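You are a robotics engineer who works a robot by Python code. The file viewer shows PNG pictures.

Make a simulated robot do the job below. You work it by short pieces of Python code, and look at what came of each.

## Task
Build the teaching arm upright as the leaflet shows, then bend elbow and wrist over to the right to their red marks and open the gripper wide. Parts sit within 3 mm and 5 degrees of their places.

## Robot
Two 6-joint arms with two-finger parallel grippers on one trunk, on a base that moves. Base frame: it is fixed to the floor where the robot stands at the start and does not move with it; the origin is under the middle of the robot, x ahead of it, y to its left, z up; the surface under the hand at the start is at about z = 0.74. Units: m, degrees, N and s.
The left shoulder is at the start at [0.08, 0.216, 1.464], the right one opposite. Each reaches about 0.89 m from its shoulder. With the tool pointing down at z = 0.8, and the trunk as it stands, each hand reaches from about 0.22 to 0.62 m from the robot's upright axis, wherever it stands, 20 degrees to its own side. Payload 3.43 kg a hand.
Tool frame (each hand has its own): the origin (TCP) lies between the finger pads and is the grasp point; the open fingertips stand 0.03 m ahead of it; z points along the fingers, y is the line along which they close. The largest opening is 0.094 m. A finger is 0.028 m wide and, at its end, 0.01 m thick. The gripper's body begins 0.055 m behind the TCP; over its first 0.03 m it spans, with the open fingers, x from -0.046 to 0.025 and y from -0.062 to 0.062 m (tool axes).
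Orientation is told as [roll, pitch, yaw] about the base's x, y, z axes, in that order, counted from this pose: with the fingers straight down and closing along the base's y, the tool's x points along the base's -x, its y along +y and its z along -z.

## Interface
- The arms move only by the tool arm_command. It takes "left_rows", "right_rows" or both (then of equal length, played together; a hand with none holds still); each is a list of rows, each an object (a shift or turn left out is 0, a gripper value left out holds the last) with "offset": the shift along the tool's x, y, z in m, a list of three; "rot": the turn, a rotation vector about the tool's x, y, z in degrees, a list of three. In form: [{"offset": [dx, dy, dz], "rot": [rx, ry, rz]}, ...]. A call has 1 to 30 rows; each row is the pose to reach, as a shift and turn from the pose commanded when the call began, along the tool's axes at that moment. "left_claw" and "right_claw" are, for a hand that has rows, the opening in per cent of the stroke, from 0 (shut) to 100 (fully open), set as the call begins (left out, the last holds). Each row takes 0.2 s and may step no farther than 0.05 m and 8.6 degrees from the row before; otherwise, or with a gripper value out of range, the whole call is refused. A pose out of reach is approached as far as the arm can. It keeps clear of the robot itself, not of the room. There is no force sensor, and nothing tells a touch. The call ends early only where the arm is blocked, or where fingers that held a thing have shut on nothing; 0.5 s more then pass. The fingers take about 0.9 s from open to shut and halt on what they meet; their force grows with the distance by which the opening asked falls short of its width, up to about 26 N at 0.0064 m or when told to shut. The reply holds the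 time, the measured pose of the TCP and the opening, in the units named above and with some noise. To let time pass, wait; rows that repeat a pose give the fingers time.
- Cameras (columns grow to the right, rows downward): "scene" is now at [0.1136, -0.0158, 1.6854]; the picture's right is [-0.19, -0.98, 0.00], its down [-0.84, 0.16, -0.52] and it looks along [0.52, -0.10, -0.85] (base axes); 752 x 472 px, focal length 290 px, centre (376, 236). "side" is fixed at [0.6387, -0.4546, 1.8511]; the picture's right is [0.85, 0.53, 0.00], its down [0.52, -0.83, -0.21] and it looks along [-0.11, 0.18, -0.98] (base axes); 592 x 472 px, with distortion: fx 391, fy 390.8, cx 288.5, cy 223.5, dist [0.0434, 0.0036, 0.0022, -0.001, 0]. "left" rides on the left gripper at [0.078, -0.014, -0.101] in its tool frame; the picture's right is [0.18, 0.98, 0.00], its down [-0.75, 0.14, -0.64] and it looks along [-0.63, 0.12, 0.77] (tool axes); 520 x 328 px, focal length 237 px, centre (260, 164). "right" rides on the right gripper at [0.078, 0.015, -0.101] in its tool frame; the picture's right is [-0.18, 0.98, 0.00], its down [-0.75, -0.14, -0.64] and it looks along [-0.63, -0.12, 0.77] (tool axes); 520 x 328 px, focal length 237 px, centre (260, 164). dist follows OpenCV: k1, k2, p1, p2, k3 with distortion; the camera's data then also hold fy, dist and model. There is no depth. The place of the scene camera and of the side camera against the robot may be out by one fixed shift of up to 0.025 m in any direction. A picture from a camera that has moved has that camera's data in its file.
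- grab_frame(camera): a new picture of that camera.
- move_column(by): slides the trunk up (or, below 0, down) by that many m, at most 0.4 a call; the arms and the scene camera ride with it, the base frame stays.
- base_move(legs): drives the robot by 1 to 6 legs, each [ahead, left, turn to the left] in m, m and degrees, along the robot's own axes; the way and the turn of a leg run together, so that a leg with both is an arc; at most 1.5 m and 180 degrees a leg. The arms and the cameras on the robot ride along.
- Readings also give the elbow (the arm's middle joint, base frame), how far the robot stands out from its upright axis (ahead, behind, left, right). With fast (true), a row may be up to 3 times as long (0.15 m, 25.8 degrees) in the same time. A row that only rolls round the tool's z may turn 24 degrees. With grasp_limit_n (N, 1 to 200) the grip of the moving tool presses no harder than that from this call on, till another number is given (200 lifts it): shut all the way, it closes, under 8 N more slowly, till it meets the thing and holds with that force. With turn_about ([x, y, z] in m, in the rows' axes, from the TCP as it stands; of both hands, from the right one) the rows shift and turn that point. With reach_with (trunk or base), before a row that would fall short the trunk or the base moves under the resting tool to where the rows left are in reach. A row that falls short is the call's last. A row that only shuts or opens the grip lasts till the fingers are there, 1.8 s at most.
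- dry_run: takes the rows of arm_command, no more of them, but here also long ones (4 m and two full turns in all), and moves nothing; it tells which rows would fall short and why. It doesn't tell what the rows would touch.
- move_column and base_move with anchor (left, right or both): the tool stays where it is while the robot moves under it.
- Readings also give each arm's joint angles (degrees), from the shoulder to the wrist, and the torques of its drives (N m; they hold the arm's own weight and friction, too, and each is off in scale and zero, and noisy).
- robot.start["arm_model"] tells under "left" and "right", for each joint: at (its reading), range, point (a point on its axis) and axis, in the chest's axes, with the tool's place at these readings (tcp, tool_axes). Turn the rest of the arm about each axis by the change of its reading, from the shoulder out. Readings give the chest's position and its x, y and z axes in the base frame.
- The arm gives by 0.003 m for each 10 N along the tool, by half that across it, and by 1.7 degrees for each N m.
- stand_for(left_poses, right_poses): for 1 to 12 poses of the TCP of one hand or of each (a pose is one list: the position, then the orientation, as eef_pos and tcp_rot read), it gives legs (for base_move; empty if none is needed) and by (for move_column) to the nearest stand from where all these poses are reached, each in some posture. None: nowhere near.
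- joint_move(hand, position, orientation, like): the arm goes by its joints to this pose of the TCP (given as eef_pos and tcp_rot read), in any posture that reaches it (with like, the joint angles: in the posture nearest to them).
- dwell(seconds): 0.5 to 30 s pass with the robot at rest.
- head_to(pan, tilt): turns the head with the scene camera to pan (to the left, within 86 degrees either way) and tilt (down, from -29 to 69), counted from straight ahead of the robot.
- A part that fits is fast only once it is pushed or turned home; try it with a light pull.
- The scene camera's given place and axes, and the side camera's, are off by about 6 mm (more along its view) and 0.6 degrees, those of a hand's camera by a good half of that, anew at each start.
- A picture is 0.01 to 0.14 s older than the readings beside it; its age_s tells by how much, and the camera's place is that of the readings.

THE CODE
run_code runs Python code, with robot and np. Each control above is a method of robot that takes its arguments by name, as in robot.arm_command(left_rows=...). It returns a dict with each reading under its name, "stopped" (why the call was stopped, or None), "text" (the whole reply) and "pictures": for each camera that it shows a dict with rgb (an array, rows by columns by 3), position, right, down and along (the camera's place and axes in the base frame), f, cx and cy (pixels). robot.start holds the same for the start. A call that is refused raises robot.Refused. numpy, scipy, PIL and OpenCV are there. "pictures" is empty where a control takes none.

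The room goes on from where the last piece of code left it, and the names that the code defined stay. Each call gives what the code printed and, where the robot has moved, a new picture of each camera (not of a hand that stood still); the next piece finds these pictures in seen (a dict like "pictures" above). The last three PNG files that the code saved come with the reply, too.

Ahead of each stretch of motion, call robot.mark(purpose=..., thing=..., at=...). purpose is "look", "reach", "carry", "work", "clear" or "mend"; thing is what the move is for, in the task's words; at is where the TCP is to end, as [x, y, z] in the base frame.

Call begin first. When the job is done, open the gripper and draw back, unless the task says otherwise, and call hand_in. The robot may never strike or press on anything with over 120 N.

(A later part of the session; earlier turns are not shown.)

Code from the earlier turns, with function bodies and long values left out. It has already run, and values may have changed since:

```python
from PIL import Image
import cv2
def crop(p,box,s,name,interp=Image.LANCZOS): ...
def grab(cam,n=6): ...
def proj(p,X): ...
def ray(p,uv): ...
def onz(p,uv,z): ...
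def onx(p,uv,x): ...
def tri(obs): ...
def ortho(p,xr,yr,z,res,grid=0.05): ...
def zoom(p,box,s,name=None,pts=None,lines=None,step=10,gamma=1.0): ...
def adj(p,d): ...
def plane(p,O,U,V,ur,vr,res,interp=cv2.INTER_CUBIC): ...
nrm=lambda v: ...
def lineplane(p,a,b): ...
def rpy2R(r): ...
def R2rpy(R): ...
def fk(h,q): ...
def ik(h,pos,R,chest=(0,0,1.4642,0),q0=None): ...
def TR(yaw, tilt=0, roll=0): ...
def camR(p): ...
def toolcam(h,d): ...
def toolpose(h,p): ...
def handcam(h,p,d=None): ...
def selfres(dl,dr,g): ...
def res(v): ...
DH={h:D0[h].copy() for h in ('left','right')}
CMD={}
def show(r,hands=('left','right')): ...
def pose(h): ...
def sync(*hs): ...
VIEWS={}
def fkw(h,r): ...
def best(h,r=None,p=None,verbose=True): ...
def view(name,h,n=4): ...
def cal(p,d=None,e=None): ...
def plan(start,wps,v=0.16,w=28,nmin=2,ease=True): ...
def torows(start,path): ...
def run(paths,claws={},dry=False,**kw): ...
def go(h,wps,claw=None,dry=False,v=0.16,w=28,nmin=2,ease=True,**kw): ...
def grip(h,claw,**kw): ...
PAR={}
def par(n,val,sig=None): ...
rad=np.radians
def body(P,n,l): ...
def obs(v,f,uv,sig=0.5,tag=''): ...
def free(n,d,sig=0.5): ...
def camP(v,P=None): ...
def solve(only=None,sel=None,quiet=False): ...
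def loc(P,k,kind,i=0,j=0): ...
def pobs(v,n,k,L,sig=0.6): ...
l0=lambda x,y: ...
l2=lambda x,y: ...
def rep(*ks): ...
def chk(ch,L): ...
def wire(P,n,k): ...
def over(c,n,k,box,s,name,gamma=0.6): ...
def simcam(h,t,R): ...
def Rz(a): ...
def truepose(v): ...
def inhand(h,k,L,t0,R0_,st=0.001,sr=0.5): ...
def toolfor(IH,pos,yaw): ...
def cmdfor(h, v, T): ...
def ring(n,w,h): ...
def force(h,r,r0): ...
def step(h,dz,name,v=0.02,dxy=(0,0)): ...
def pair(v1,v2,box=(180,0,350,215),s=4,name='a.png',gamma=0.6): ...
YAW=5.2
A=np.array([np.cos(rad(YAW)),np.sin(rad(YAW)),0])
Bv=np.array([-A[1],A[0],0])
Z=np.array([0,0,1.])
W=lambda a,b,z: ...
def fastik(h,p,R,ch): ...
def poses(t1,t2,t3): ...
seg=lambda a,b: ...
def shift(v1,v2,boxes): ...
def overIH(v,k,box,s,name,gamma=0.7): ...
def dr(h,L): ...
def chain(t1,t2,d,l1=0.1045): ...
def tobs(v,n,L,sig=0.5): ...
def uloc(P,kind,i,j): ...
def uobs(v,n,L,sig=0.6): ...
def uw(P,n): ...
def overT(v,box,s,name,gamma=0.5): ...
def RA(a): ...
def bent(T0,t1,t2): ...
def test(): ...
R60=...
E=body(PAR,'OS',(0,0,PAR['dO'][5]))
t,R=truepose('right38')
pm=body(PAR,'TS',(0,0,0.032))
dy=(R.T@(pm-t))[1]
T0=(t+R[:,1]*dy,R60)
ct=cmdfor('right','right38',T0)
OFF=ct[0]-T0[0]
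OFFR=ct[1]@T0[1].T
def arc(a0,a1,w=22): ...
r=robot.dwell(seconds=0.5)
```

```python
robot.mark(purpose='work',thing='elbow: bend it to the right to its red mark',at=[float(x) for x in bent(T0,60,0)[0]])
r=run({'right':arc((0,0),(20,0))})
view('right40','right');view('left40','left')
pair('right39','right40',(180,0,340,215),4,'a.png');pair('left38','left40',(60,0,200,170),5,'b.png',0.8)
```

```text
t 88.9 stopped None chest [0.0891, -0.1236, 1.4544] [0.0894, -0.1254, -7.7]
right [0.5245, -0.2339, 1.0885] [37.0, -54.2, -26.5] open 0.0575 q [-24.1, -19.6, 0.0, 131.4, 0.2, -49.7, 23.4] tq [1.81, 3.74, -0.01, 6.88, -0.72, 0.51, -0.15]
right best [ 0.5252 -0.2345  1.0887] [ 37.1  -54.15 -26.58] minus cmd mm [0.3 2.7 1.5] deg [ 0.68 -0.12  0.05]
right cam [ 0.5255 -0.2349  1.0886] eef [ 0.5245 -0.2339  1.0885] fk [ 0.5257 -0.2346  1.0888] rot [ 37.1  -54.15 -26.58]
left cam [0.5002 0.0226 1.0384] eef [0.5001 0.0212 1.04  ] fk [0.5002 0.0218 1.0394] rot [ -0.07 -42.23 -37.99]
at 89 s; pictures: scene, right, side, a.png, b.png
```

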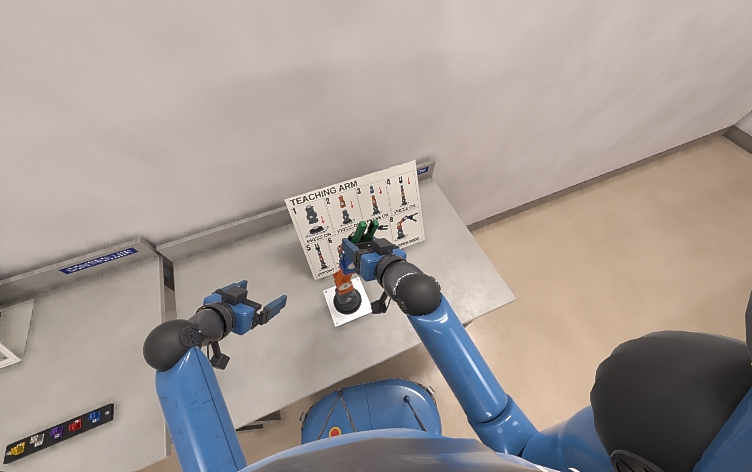

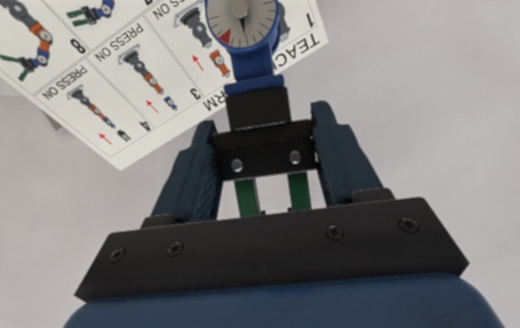

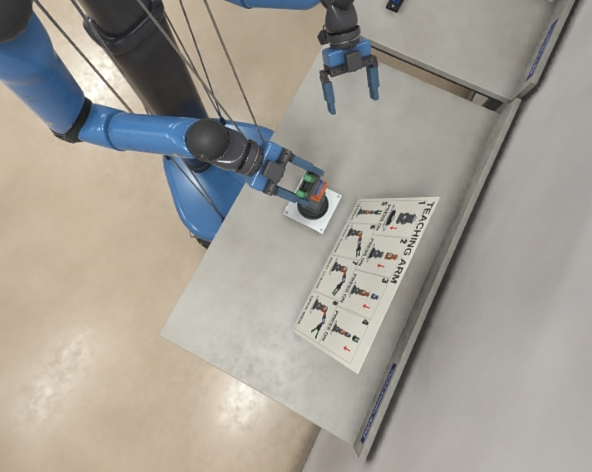

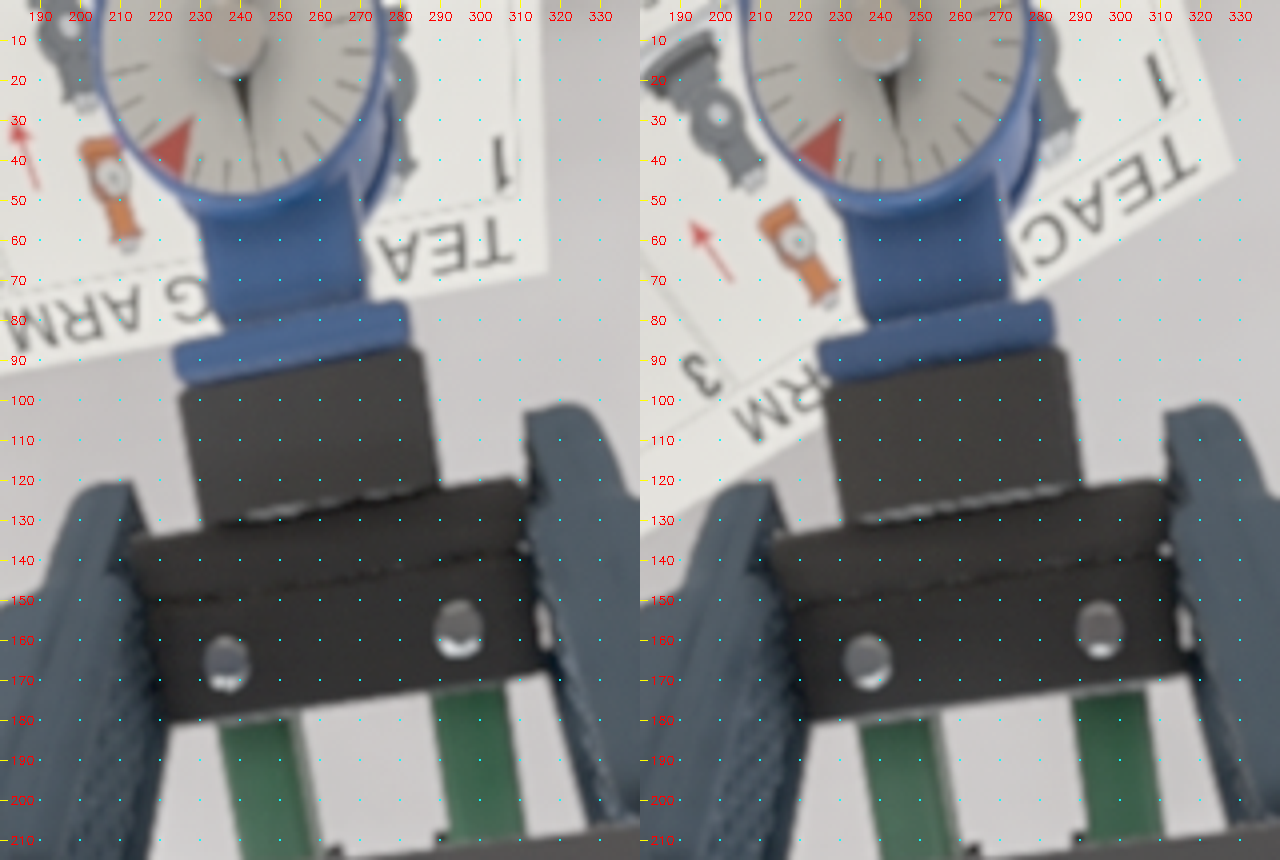

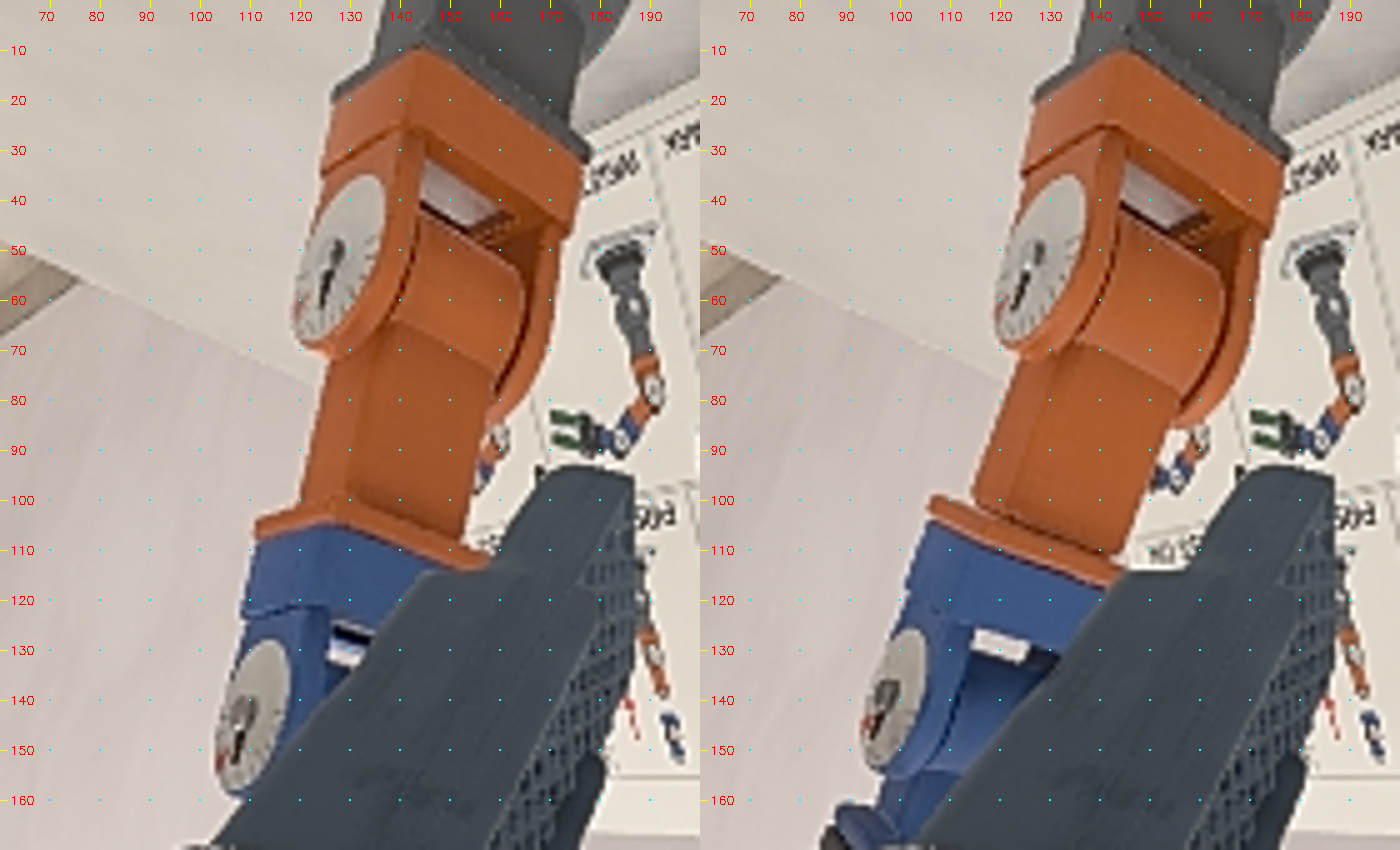

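```python
r=run({'right':arc((20,0),(60.8,0))})
view('right41','right');view('left41','left');view('side41','side');view('scene41','scene')
pair('right40','right41',(180,0,340,215),4,'a.png')
def dial(v,C,ang0,half=0.028,res=0.0001,marks=(0,),gamma=0.8):
    c=camP(v);im=plane(c,C,-Bv,Z,(-half,half),(-half,half),res);im=np.ascontiguousarray((255*(im/255.)**gamma).astype(np.uint8));n=im.shape[0]/2
    for m in marks:
        a=rad(ang0+m);cv2.line(im,(int(n+0.85*n*np.sin(a)),int(n-0.85*n*np.cos(a))),(int(n+n*np.sin(a)),int(n-n*np.cos(a))),(0,255,0),1,cv2.LINE_AA)
    cv2.circle(im,(int(n),int(n)),2,(255,0,255),1);return im
c=camP('left41')
hubs=lambda t1:np.array([E-PAR['dO'][4]*A]+[E+RA(x)@np.array([0,0,0.1053])-PAR['dB'][4]*A for x in t1])
zoom(c,(60,10,190,140),8,'b.png',gamma=0.8,pts=proj(c,hubs([55,60,65])))
c=camP('scene41');zoom(c,(320,250,420,330),12,'c.png',gamma=0.8,pts=proj(c,hubs([55,60,65])));
```

```text
t 91.4 stopped None chest [0.0893, -0.1246, 1.4537] [0.0894, -0.1254, -7.7]
right [0.5337, -0.3286, 1.0061] [74.5, -24.9, -51.6] open 0.0572 q [13.2, -17.7, 0.0, 106.9, 73.2, -54.0, -16.2] tq [0.81, 4.74, 0.05, 7.12, 0.44, 0.54, -0.2]
right best [ 0.5341 -0.3301  1.0066] [ 74.55 -24.83 -51.51] minus cmd mm [0.5 2.2 0.2] deg [ 0.21 -0.15  0.21]
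right cam [ 0.5349 -0.331   1.0073] eef [ 0.5337 -0.3286  1.0061] fk [ 0.5338 -0.3307  1.0065] rot [ 74.55 -24.83 -51.51]
left cam [0.5006 0.0224 1.0384] eef [0.5005 0.0211 1.0399] fk [0.5003 0.0212 1.0383] rot [ -0.04 -42.17 -38.  ]
at 91 s; pictures: scene, right, side, a.png, b.png, c.png
```

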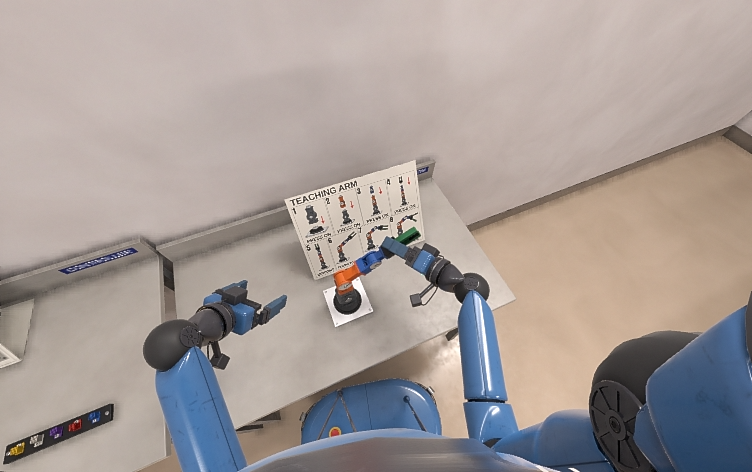

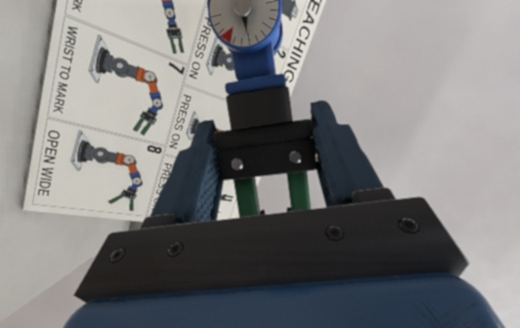

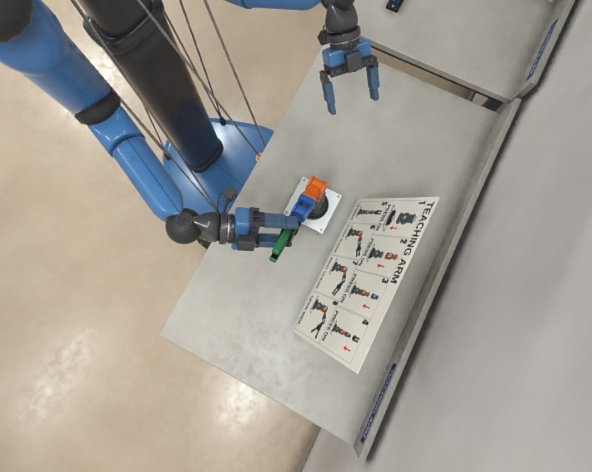

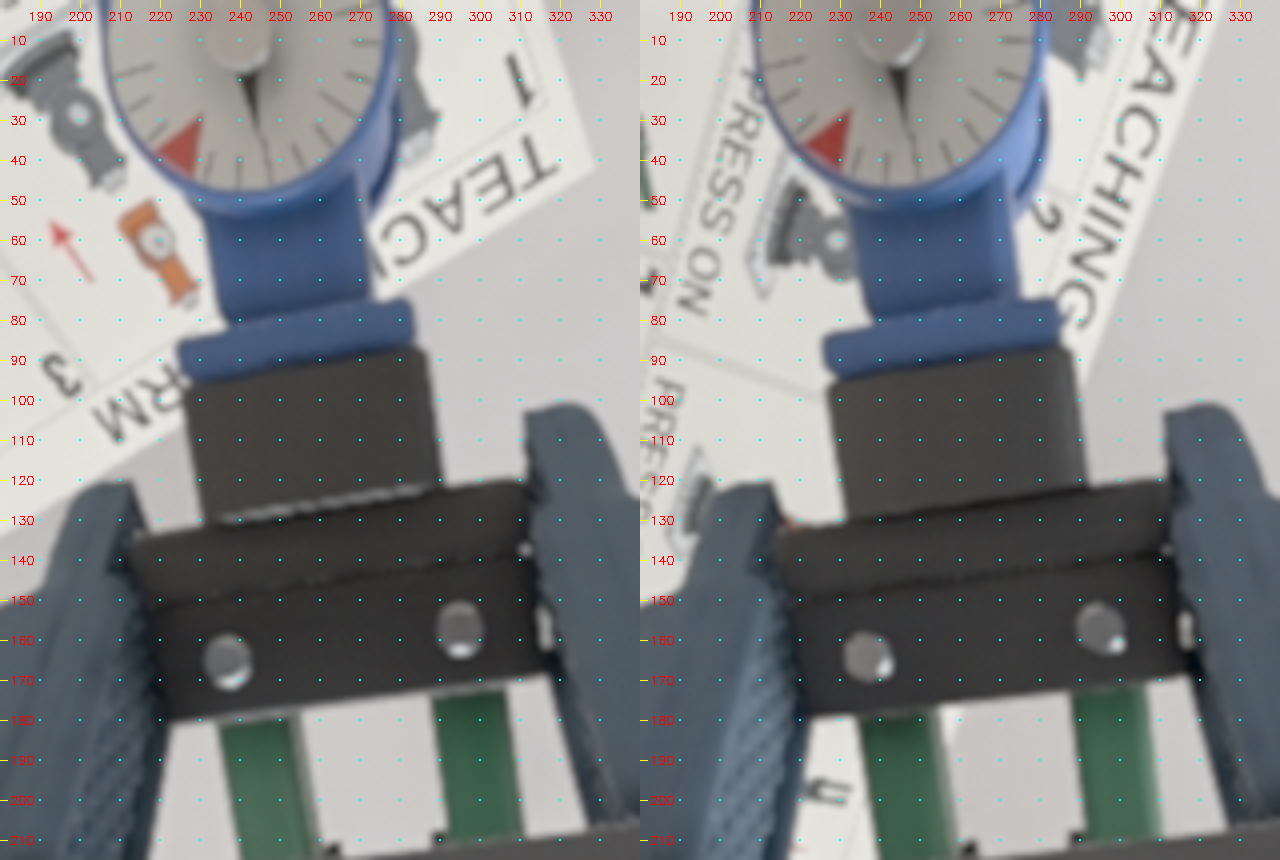

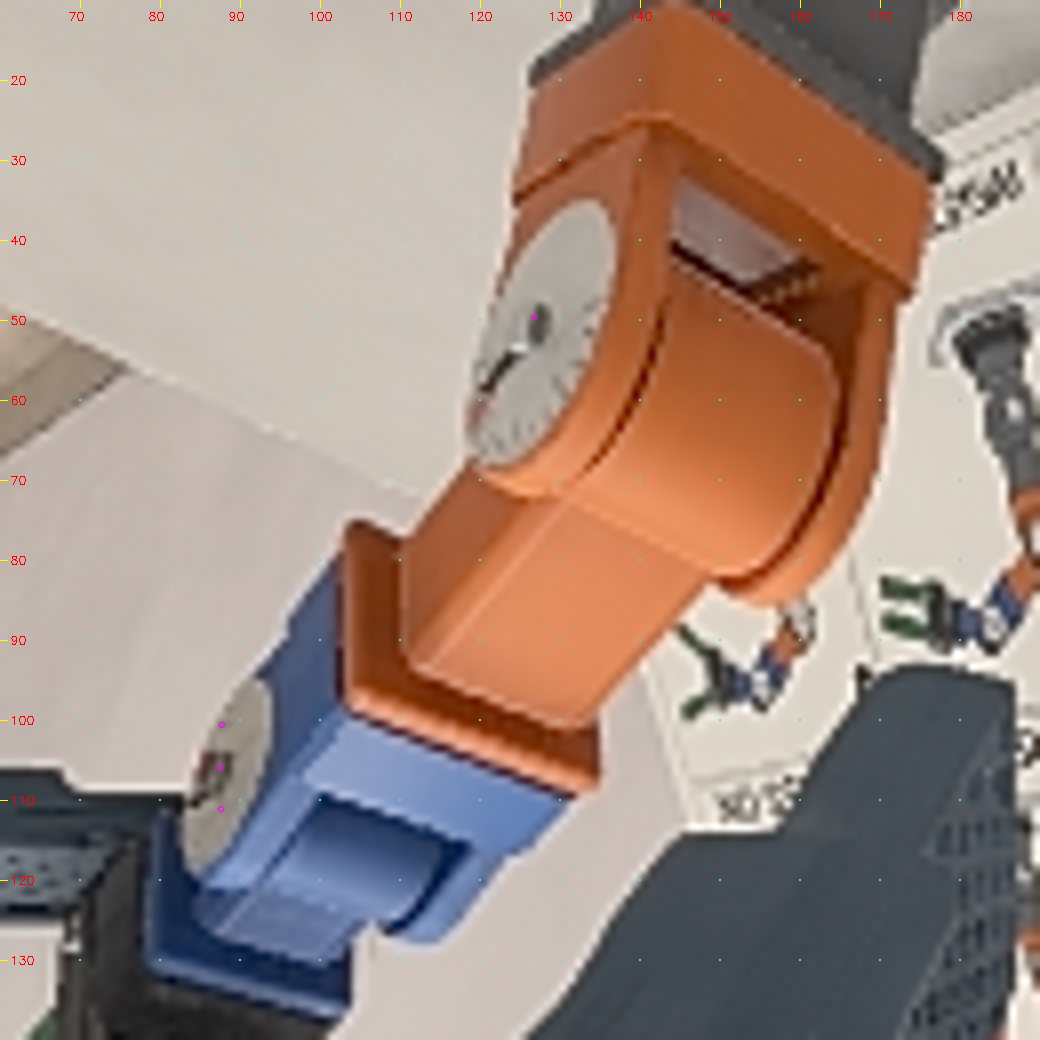

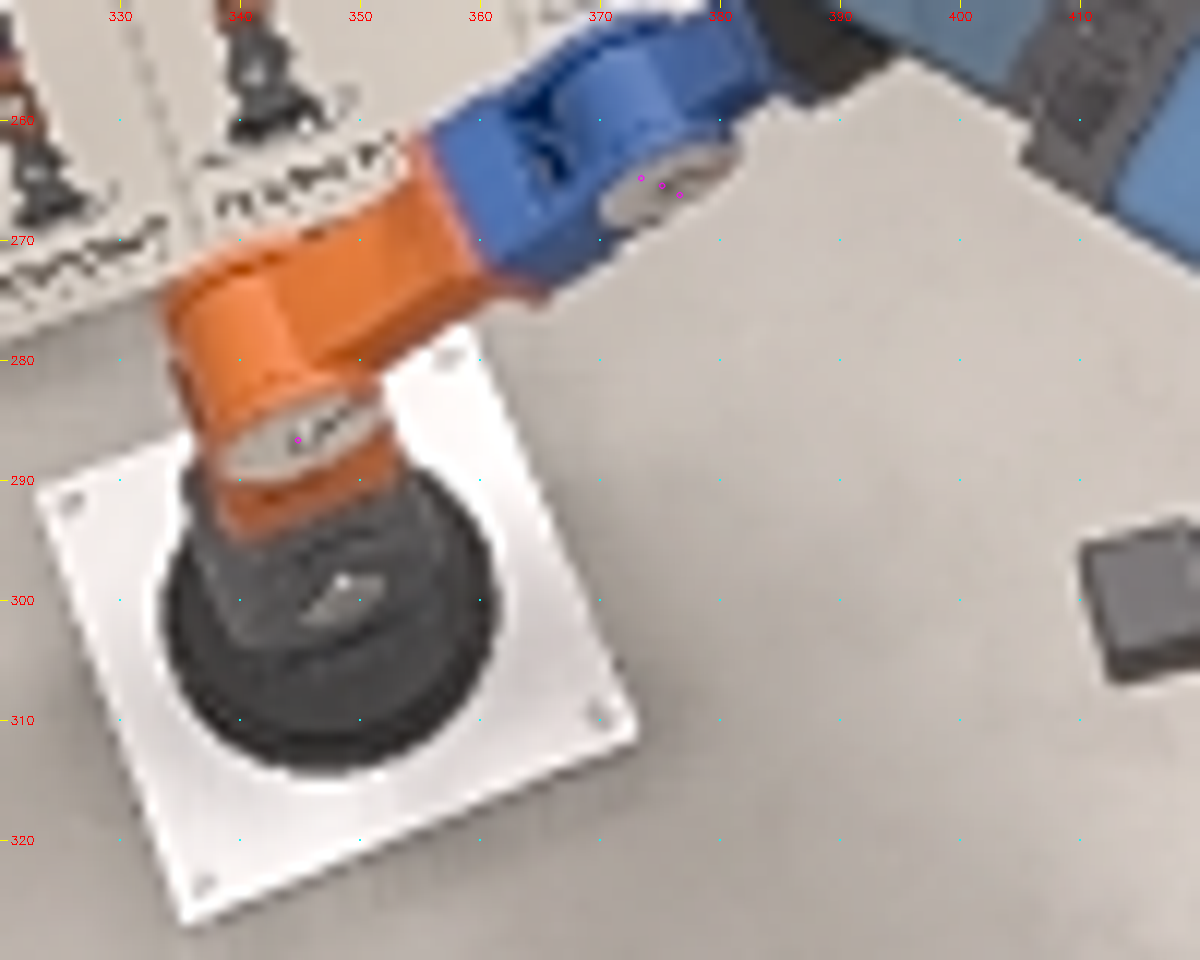

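```python
def dial2(v,n,k,a_,marks):
    c=camP(v);y_=PAR[n][2];Bq=np.array([-np.sin(y_),np.cos(y_),0]);C=body(PAR,n,(a_,0,PAR['d'+k][5]))
    im=np.ascontiguousarray(plane(c,C,-Bq,Z,(-0.026,0.026),(-0.026,0.026),0.0001));n_=im.shape[0]/2
    f=im.astype(int);red=(f[...,0]-f[...,1]>50)&(abs(f[...,1]-f[...,2])<16);yy,xx=np.mgrid[:im.shape[0],:im.shape[1]]
    wh=((f.max(-1)-f.min(-1))<40)&(f.min(-1)>90);wh=(wh|red)&(np.hypot(xx-n_,yy-n_)<225)
    cs=max(cv2.findContours(cv2.morphologyEx(wh.astype(np.uint8),cv2.MORPH_OPEN,np.ones((9,9))),0,1)[0],key=cv2.contourArea);el=cv2.fitEllipse(cv2.convexHull(cs));cx,cy=el[0]
    red&=np.hypot(xx-cx,yy-cy)<min(el[1])/2-12
    print(k,'centre',np.round(el[0]),np.round(el[1]),'mark angle',np.degrees(np.arctan2(xx[red].mean()-cx,cy-yy[red].mean())))
    for m in marks: cv2.line(im,(int(cx),int(cy)),(int(cx+250*np.sin(rad(m))),int(cy-250*np.cos(rad(m)))),(0,255,0),1,cv2.LINE_AA)
    return im
Image.fromarray(np.hstack([dial2('left14','O','O',-0.019,(0,60,90,-90)),dial2('left23','B','B',-0.016,(0,45,90,-90))])).save('a.png')
def ona(c,uv,a_):
    d=ray(c,uv);return c['position']+d*((E+a_*A-c['position'])@A)/(d@A)
def ang(P,Q): d=P-Q;return np.degrees(np.arctan2(-d@Bv,d[2])),np.hypot(d@Bv,d[2])
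print(shift('right38','right41',[(228,0,252,30),(225,150,305,178)]),shift('right38','right41',[(228,156,246,174),(286,148,303,166)]))
c=camP('right41');hb=ona(c,(243.0,5.5),-0.0188);pl_,pr_=ona(c,(295.2,156.6),-0.0141),ona(c,(236.9,163.7),-0.0141)
print('elbow',ang(hb,E),'palm',ang((pl_+pr_)/2,hb))
```

```text
O centre [256. 272.] [375. 385.] mark angle 60.54134046764445
B centre [255. 266.] [336. 337.] mark angle 45.08475558575981
[(3.33, -1.2, 0.76), (1.08, -0.76, 0.88)] [(1.35, -2.21, 0.7), (2.27, -0.97, 0.69)]
elbow (np.float64(59.51454355307259), np.float64(0.10433164744567928)) palm (np.float64(62.1854816231936), np.float64(0.07469217730064386))
at 91 s; pictures: a.png
```

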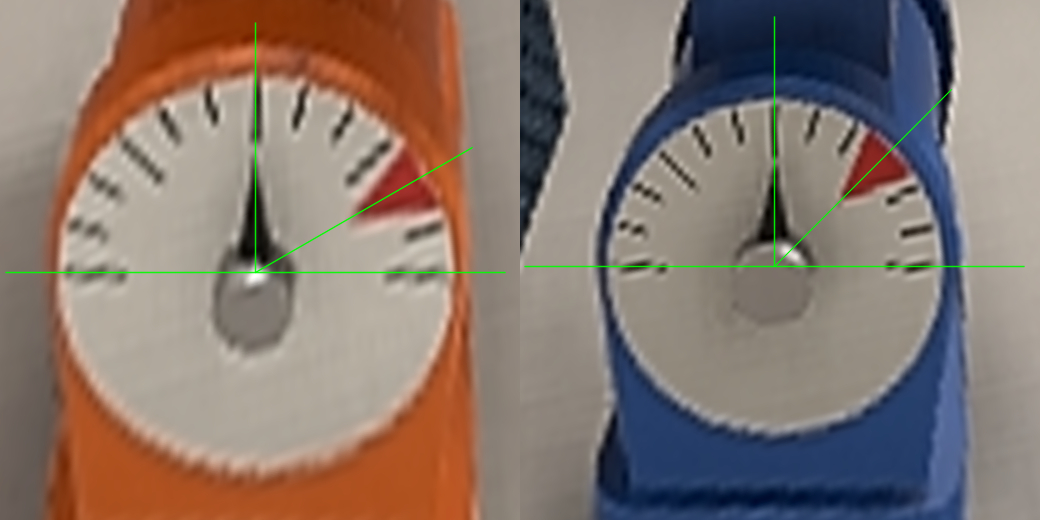

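```python
def turn(h,piv,deg,w=22):
    t_,R_=CMD[h];n=max(2,int(np.ceil(abs(deg)/w/0.2))+1);wg=np.ones(n)
    if n>=4: wg[[0,-1]]=0.5
    return [(piv+RA(deg*s_)@(t_-piv),RA(deg*s_)@R_) for s_ in np.cumsum(wg)/wg.sum()]
piv=hb+(CMD['right'][0]-truepose('right41')[0])
path=turn('right',piv,43.0)
robot.mark(purpose='work',thing='wrist: bend it to the right to its red mark',at=[float(x) for x in path[-1][0]])
r=run({'right':path})
c=view('right42','right');view('left42','left');view('side42','side');view('scene42','scene')
zoom(c,(195,0,325,190),7,'a.png',gamma=0.6)
pair('left41','left42',(60,10,190,140),6,'b.png',0.8)
```

```text
t 94.1 stopped None chest [0.0892, -0.1251, 1.4537] [0.0895, -0.1254, -7.7]
right [0.5358, -0.3372, 0.9529] [97.0, 12.3, -54.2] open 0.0572 q [16.3, -9.9, 0.0, 75.8, 110.8, -64.6, -18.3] tq [0.34, 4.85, -0.08, 5.74, 0.38, -0.36, -0.18]
right best [ 0.5351 -0.3367  0.9518] [ 96.97  12.36 -54.3 ] minus cmd mm [ 1.   1.3 -0.4] deg [ 0.35 -0.04 -0.08]
right cam [ 0.5349 -0.336   0.9513] eef [ 0.5358 -0.3372  0.9529] fk [ 0.5347 -0.337   0.9513] rot [ 96.97  12.36 -54.3 ]
left cam [0.4996 0.0213 1.0383] eef [0.5005 0.0207 1.0399] fk [0.5002 0.0208 1.0384] rot [  0.03 -42.17 -38.07]
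at 94 s; pictures: scene, right, side, a.png, b.png
```

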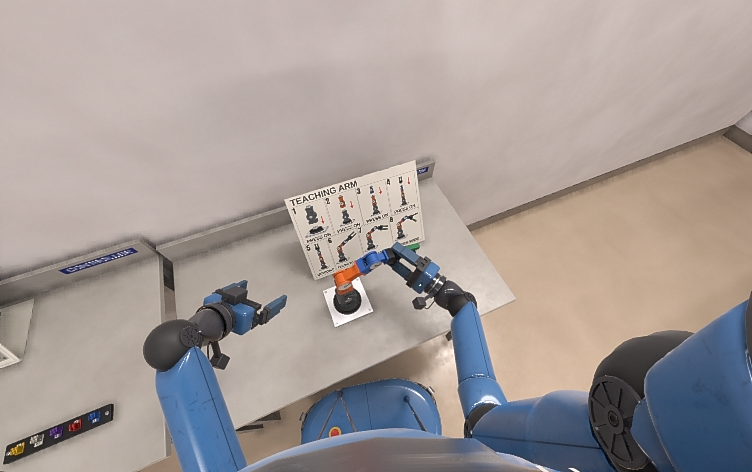

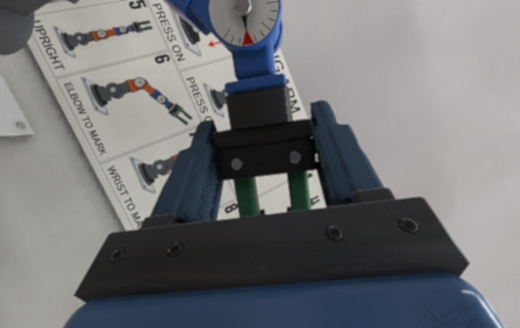

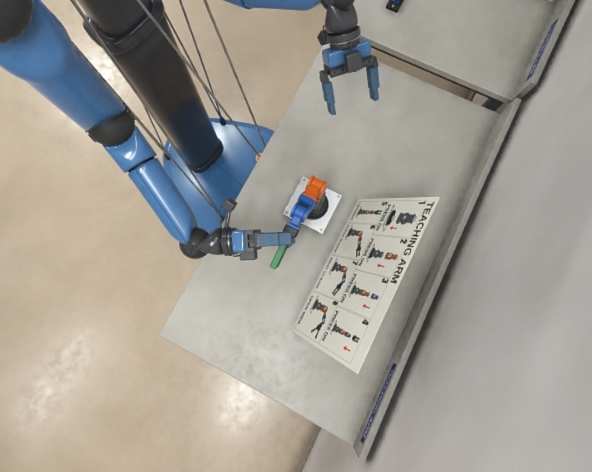

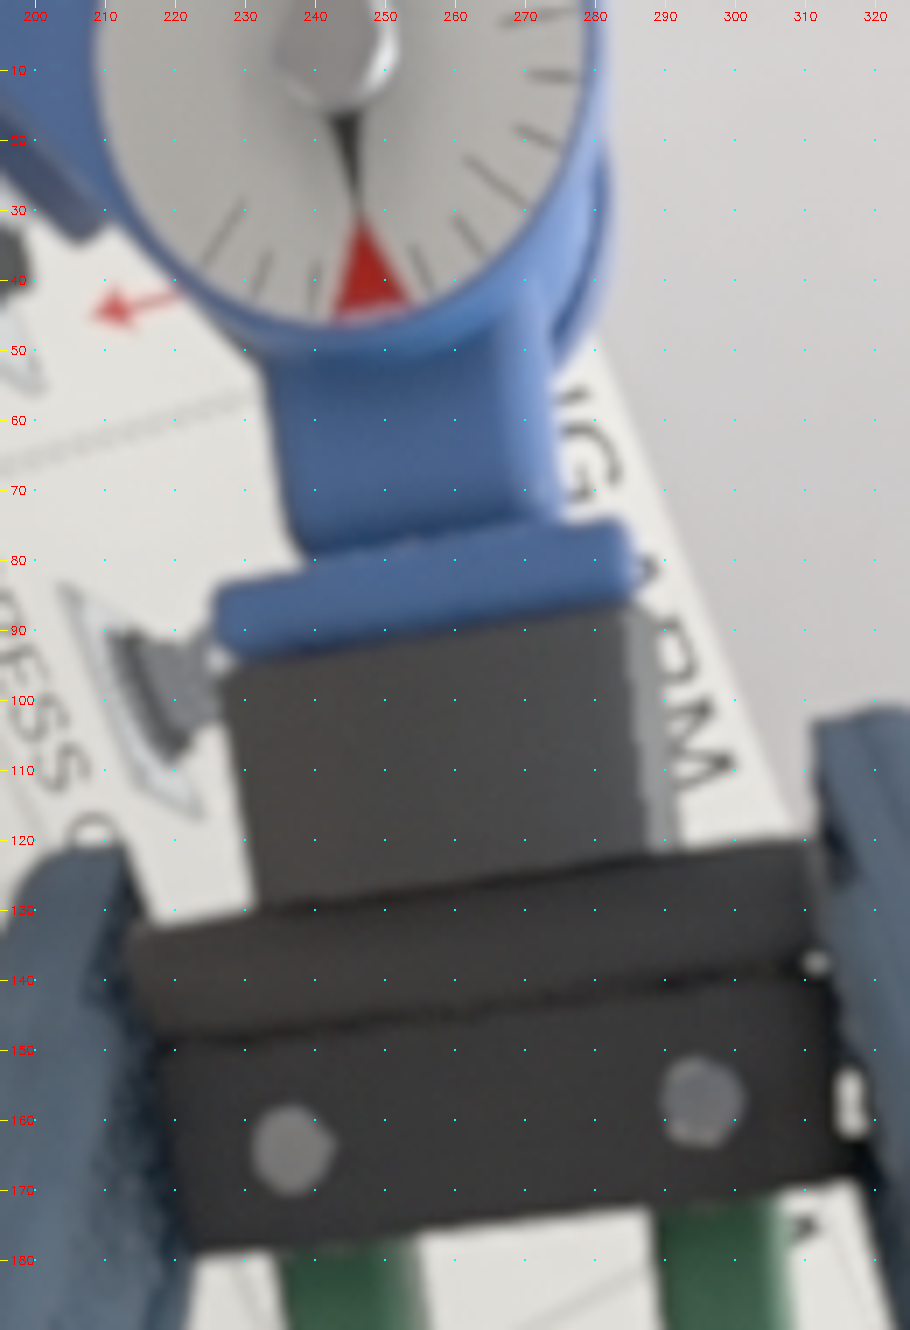

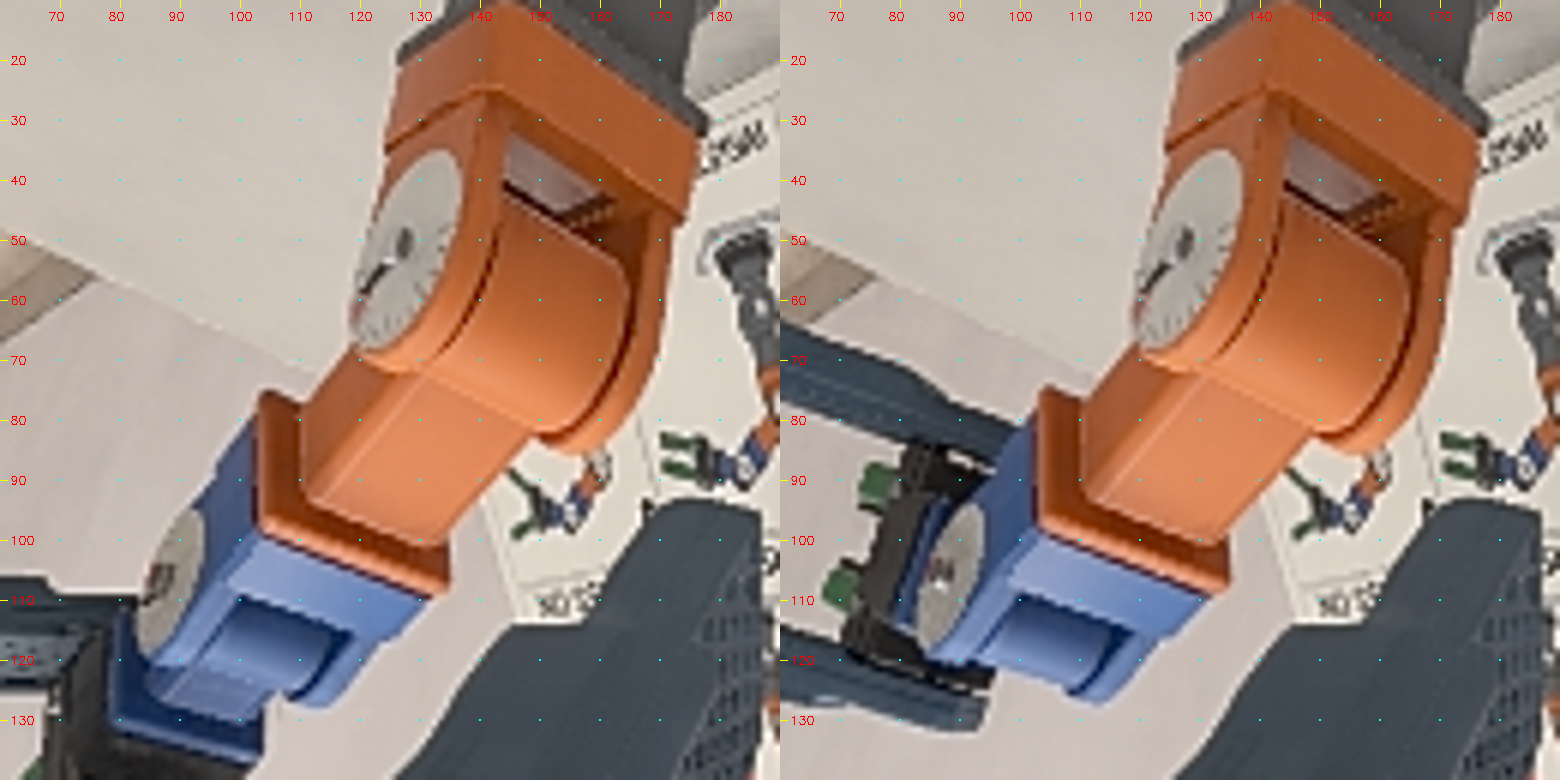

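```python
def gridim(im,step,g=0.6):
    im=np.ascontiguousarray((255*(im/255.)**g).astype(np.uint8));im[::step,::3]=(255,255,0);im[::3,::step]=(255,255,0);return im
y_=PAR['T'][2];Bq=np.array([-np.sin(y_),np.cos(y_),0])
a=gridim(plane(camP('right30'),body(PAR,'T',(-0.008,0,0)),-Bq,Z,(-0.035,0.035),(0.02,0.11),0.0001),50)
tc=toolcam('right',DH['right']);tc['rgb']=VIEWS['right38']['rgb']
b=gridim(plane(tc,(0.0135,0.0777/2,0),(0,1,0),(0,0,1),(-0.015,0.03),(-0.05,0.04),0.0001),50)
tl_=toolcam('left',DH['left']);tl_['rgb']=VIEWS['left29']['rgb']
c_=gridim(plane(tl_,(0.0135,-0.0939/2,0),(0,-1,0),(0,0,1),(-0.015,0.03),(-0.05,0.04),0.0001),50)
n=min(len(a),len(b),len(c_));Image.fromarray(np.hstack([a[:n],b[:n],c_[:n]])).save('a.png')
c=camP('right42');hb=ona(c,(243.0,5.5),-0.0188);pU,pD=ona(c,(295.3,157.3),-0.0141),ona(c,(236.7,164.1),-0.0141)
print('elbow',ang(hb,E),'palm',ang((pU+pD)/2,hb),pU,pD)
```

```text
elbow (np.float64(60.04386038521552), np.float64(0.10514620640136658)) palm (np.float64(105.40931407548953), np.float64(0.07467548458829949)) [ 0.5355 -0.3417  0.9673] [ 0.5347 -0.333   0.9366]
at 94 s; pictures: a.png
```

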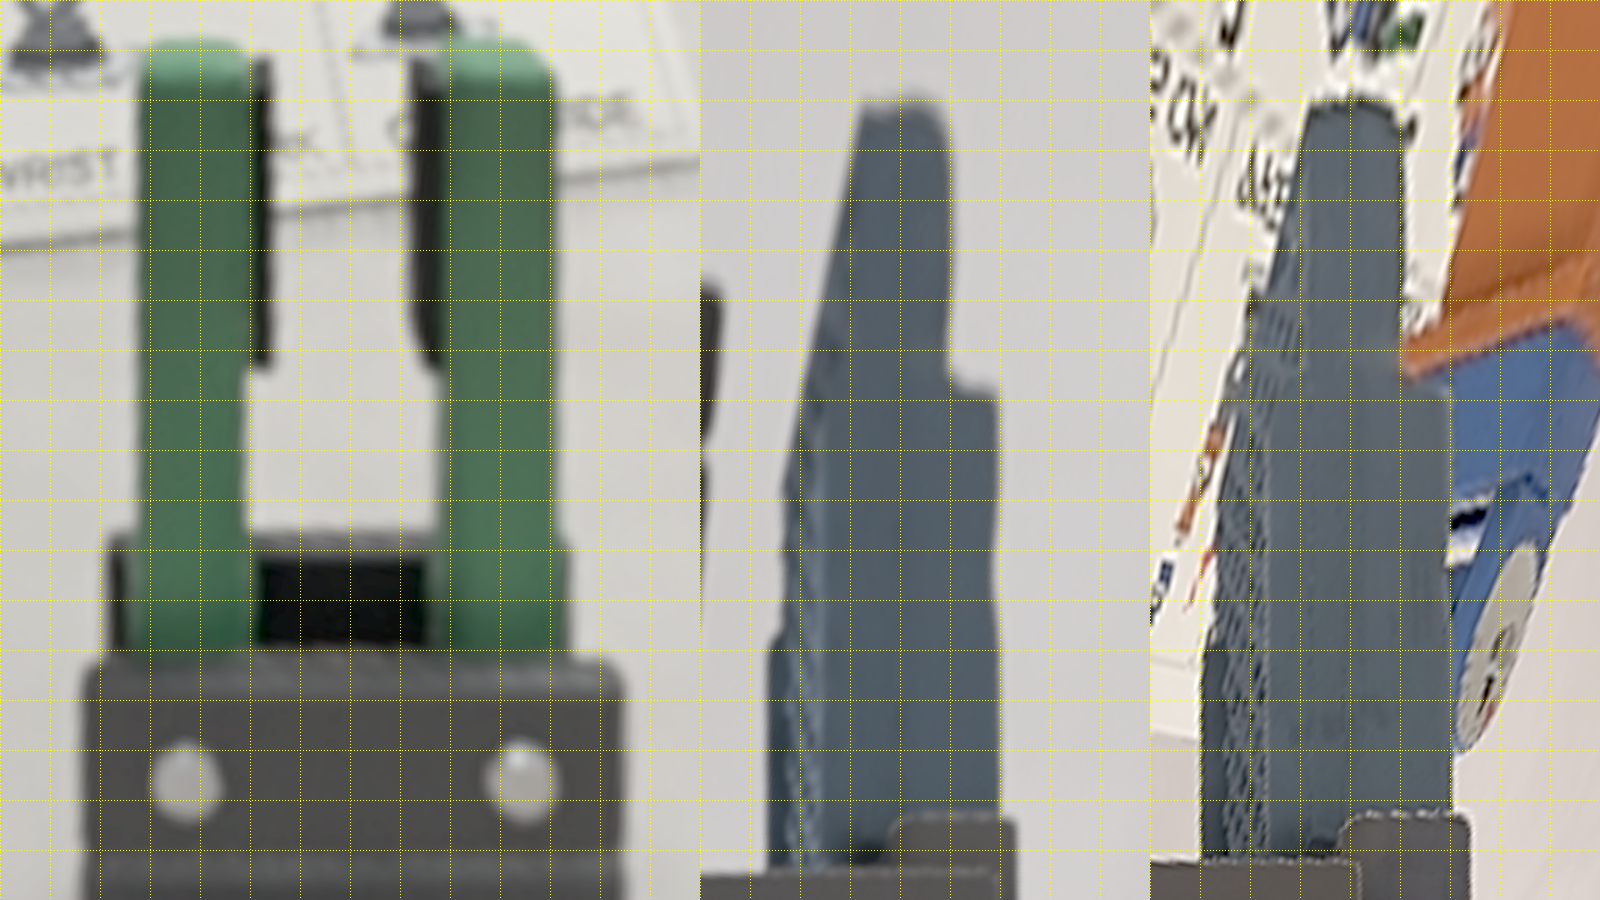

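```python
def toyframe(pU,pD,phi):
    M=(pU+pD)/2+0.0141*A;return M,RA(phi)@Z,RA(phi)@Bv
def jawpose(pU,pD,phi):
    M,u,n=toyframe(pU,pD,phi);Rj=RA(phi)@TR(YAW,60);return M+0.052*u+0.015*n-0.020*Rj[:,2],Rj
phi=105.4;M,u,n=toyframe(pU,pD,phi);J=jawpose(pU,pD,phi)
robot.mark(purpose='clear',thing='body of the teaching arm gripper',at=[float(x) for x in CMD['right'][0]-0.04*A+0.028*u])
r=grip('right',78)
if r['right_opening']>0.068:
    c=view('right43','right');view('left43','left')
    print('pins shift',shift('right42','right43',[(228,156,246,174),(286,148,303,166),(232,0,256,20)]))
    r=go('right',[(CMD['right'][0]-0.04*A+0.028*u,None)],v=0.1)
    c=view('right44','right')
    ct=cmdfor('right','right44',(J[0]-0.032*A,J[1]))
    robot.mark(purpose='reach',thing='upper jaw of the teaching arm gripper',at=[float(x) for x in J[0]])
    r=go('right',[ct],claw=21,v=0.04)
    c=view('right45','right');view('left45','left');view('side45','side')
    def jawlines(M,phi,aU=0,aD=0):
        L=[]
        for s_,a_ in ((1,-aU),(-1,aD)):
            P0=M+s_*0.016*(RA(phi)@Bv)-0.008*A;u_=RA(phi+a_)@Z;n_=RA(phi+a_)@Bv
            L.append([P0+0.01*u_+0.0055*n_,P0+0.0656*u_+0.0055*n_,P0+0.0656*u_-0.0055*n_,P0+0.01*u_-0.0055*n_])
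        return np.array(L)
    zoom(c,(170,0,350,200),5,'a.png',gamma=0.6,pts=proj(c,[pU,pD]),lines=proj(c,jawlines(M,phi)))
    pair('left42','left45',(60,10,190,140),5,'b.png',0.8)
```

```text
t 94.8 stopped None chest [0.0893, -0.1251, 1.4536] [0.0894, -0.1254, -7.7]
right [0.5357, -0.3372, 0.9527] [96.6, 12.2, -54.4] open 0.0733 q [16.4, -10.0, 0.0, 76.2, 110.3, -64.4, -18.1] tq [0.46, 4.97, 0.01, 7.0, 0.93, -0.63, -0.04]
right best [ 0.5348 -0.3373  0.9517] [ 96.61  12.12 -54.48] minus cmd mm [ 0.7  0.7 -0.5] deg [-0.05  0.11 -0.17]
right cam [ 0.5338 -0.3373  0.9511] eef [ 0.5357 -0.3372  0.9527] fk [ 0.5349 -0.3374  0.9515] rot [ 96.61  12.12 -54.48]
left cam [0.4996 0.0213 1.0383] eef [0.5006 0.0207 1.0399] fk [0.501  0.0209 1.0388] rot [  0.08 -42.2  -38.1 ]
pins shift [(0.59, -0.76, 0.99), (1.02, -0.45, 0.91), (1.48, -0.73, 0.99)]
t 95.9 stopped None chest [0.0893, -0.1251, 1.4537] [0.0894, -0.1254, -7.7]
right [0.4978, -0.3661, 0.9459] [96.6, 12.1, -54.4] open 0.0733 q [26.9, -12.1, 0.0, 76.7, 105.4, -74.0, -16.7] tq [0.87, 4.83, -0.03, 6.55, 1.03, -0.77, -0.03]
right best [ 0.4977 -0.3667  0.9452] [ 96.6   12.03 -54.45] minus cmd mm [1.  1.8 0.3] deg [-0.13  0.06 -0.14]
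right cam [ 0.4976 -0.3672  0.9444] eef [ 0.4978 -0.3661  0.9459] fk [ 0.4977 -0.3668  0.9452] rot [ 96.6   12.03 -54.45]
t 97.8 stopped None chest [0.0894, -0.1251, 1.4537] [0.0894, -0.1254, -7.7]
right [0.5045, -0.406, 0.9502] [97.6, 13.3, -53.7] open 0.0195 q [33.0, -7.4, 0.0, 72.7, 103.1, -80.0, -13.4] tq [0.87, 6.11, -0.05, 6.67, 1.06, -0.61, -0.05]
right best [ 0.5051 -0.4065  0.9504] [ 97.69  13.33 -53.71] minus cmd mm [ 0.3 -0.6  0.8] deg [-0.19  0.2   0.07]
right cam [ 0.5053 -0.4072  0.9507] eef [ 0.5045 -0.406   0.9502] fk [ 0.5057 -0.4063  0.9501] rot [ 97.69  13.33 -53.71]
left cam [0.4997 0.0213 1.0383] eef [0.5006 0.0207 1.0398] fk [0.5004 0.0208 1.0384] rot [  0.   -42.17 -38.07]
at 98 s; pictures: scene, right, side, a.png, b.png
```

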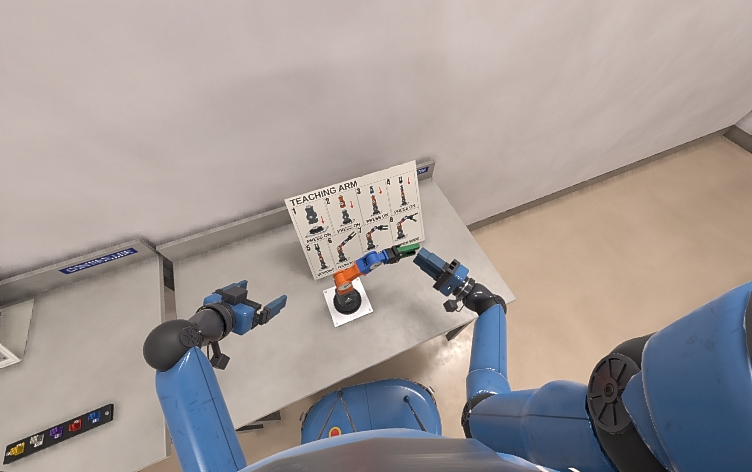

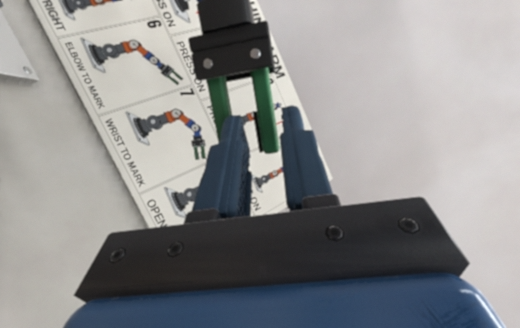

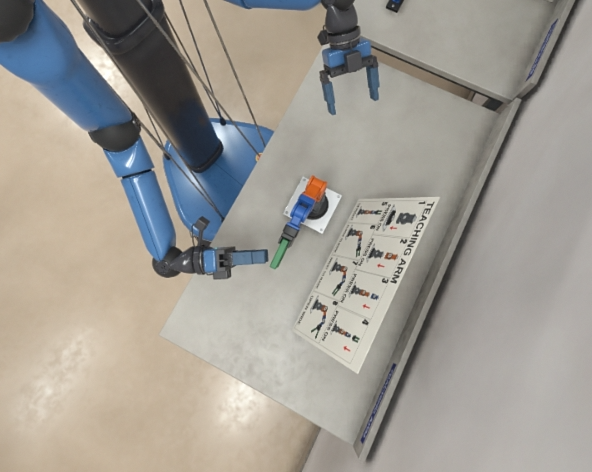

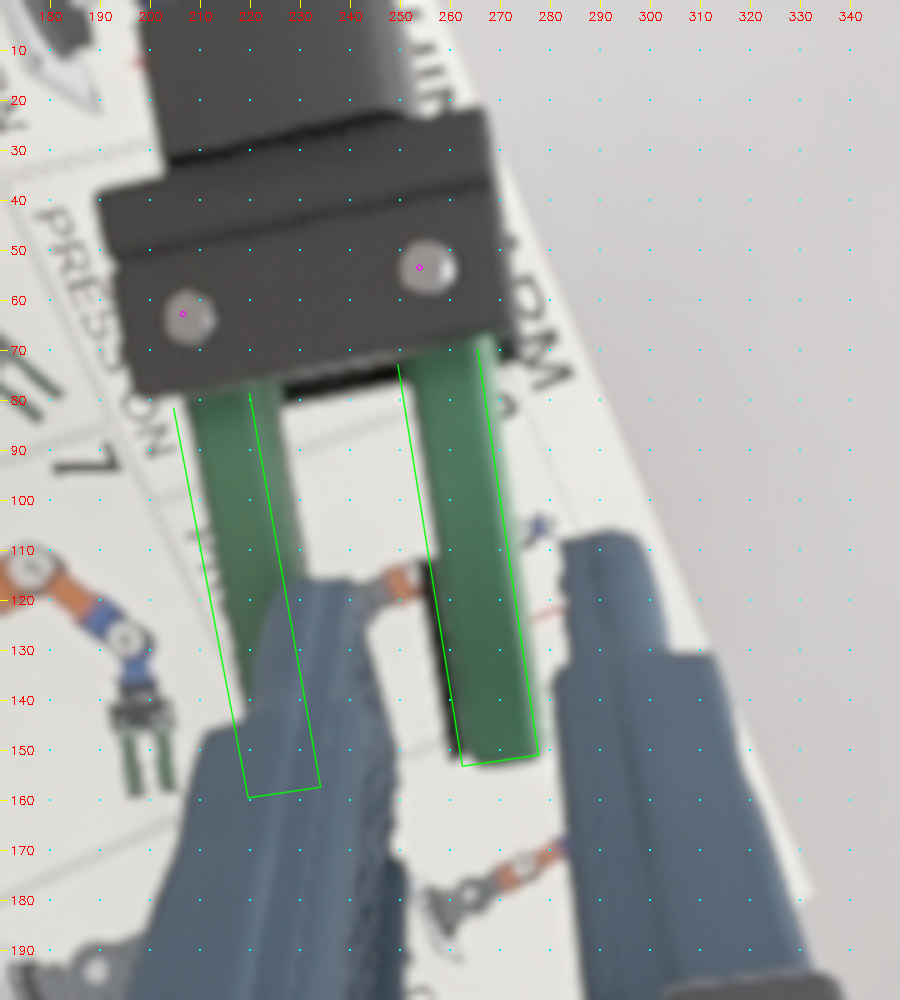

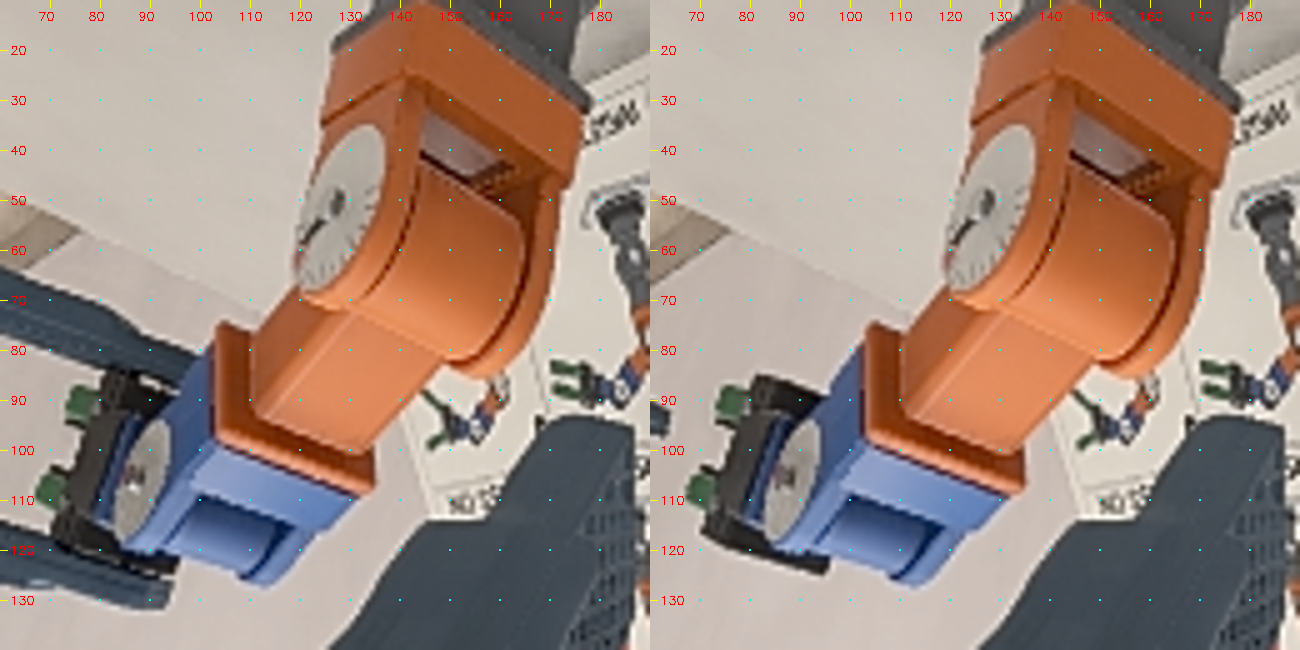

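```python
c=camP('right45');pU,pD=ona(c,(255.3,53.4),-0.0141),ona(c,(207.8,63.3),-0.0141);print(pU,pD,ang((pU+pD)/2,hb))
ct=cmdfor('right','right45',(J[0]+0.0004*n,J[1]))
r=go('right',[ct],v=0.05)
c=view('right46','right');view('left46','left')
M=toyframe(pU,pD,phi)[0]
zoom(c,(170,0,350,200),5,'a.png',gamma=0.6,pts=proj(c,[pU,pD]),lines=proj(c,jawlines(M,phi)))
print('left view shift palm, forearm',shift('left45','left46',[((74,88,92,122)),(95,74,136,126)]))
pair('left45','left46',(50,60,140,140),7,'b.png',0.8)
```

```text
[ 0.5355 -0.342   0.9681] [ 0.5348 -0.3336  0.9371] (np.float64(104.78928230353108), np.float64(0.07495631982455554))
t 99.3 stopped None chest [0.0894, -0.1251, 1.4537] [0.0894, -0.1254, -7.7]
right [0.5375, -0.3984, 0.9498] [97.6, 13.3, -53.7] open 0.0195 q [27.8, -3.9, 0.0, 69.0, 105.6, -75.4, -14.8] tq [0.48, 6.79, -0.05, 6.55, 1.03, -0.65, -0.03]
right best [ 0.5379 -0.3998  0.9493] [ 97.68  13.32 -53.76] minus cmd mm [ 0.5  0.8 -0.3] deg [-0.26  0.35  0.23]
right cam [ 0.538  -0.4006  0.9488] eef [ 0.5375 -0.3984  0.9498] fk [ 0.5382 -0.4004  0.9492] rot [ 97.68  13.32 -53.76]
left cam [0.4998 0.0214 1.0383] eef [0.4999 0.0216 1.039 ] fk [0.5004 0.0208 1.0384] rot [  0.03 -42.17 -38.04]
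left view shift palm, forearm [(-0.12, 0.14, 0.87), (-0.08, -0.02, 1.0)]
at 99 s; pictures: scene, right, side, a.png, b.png
```

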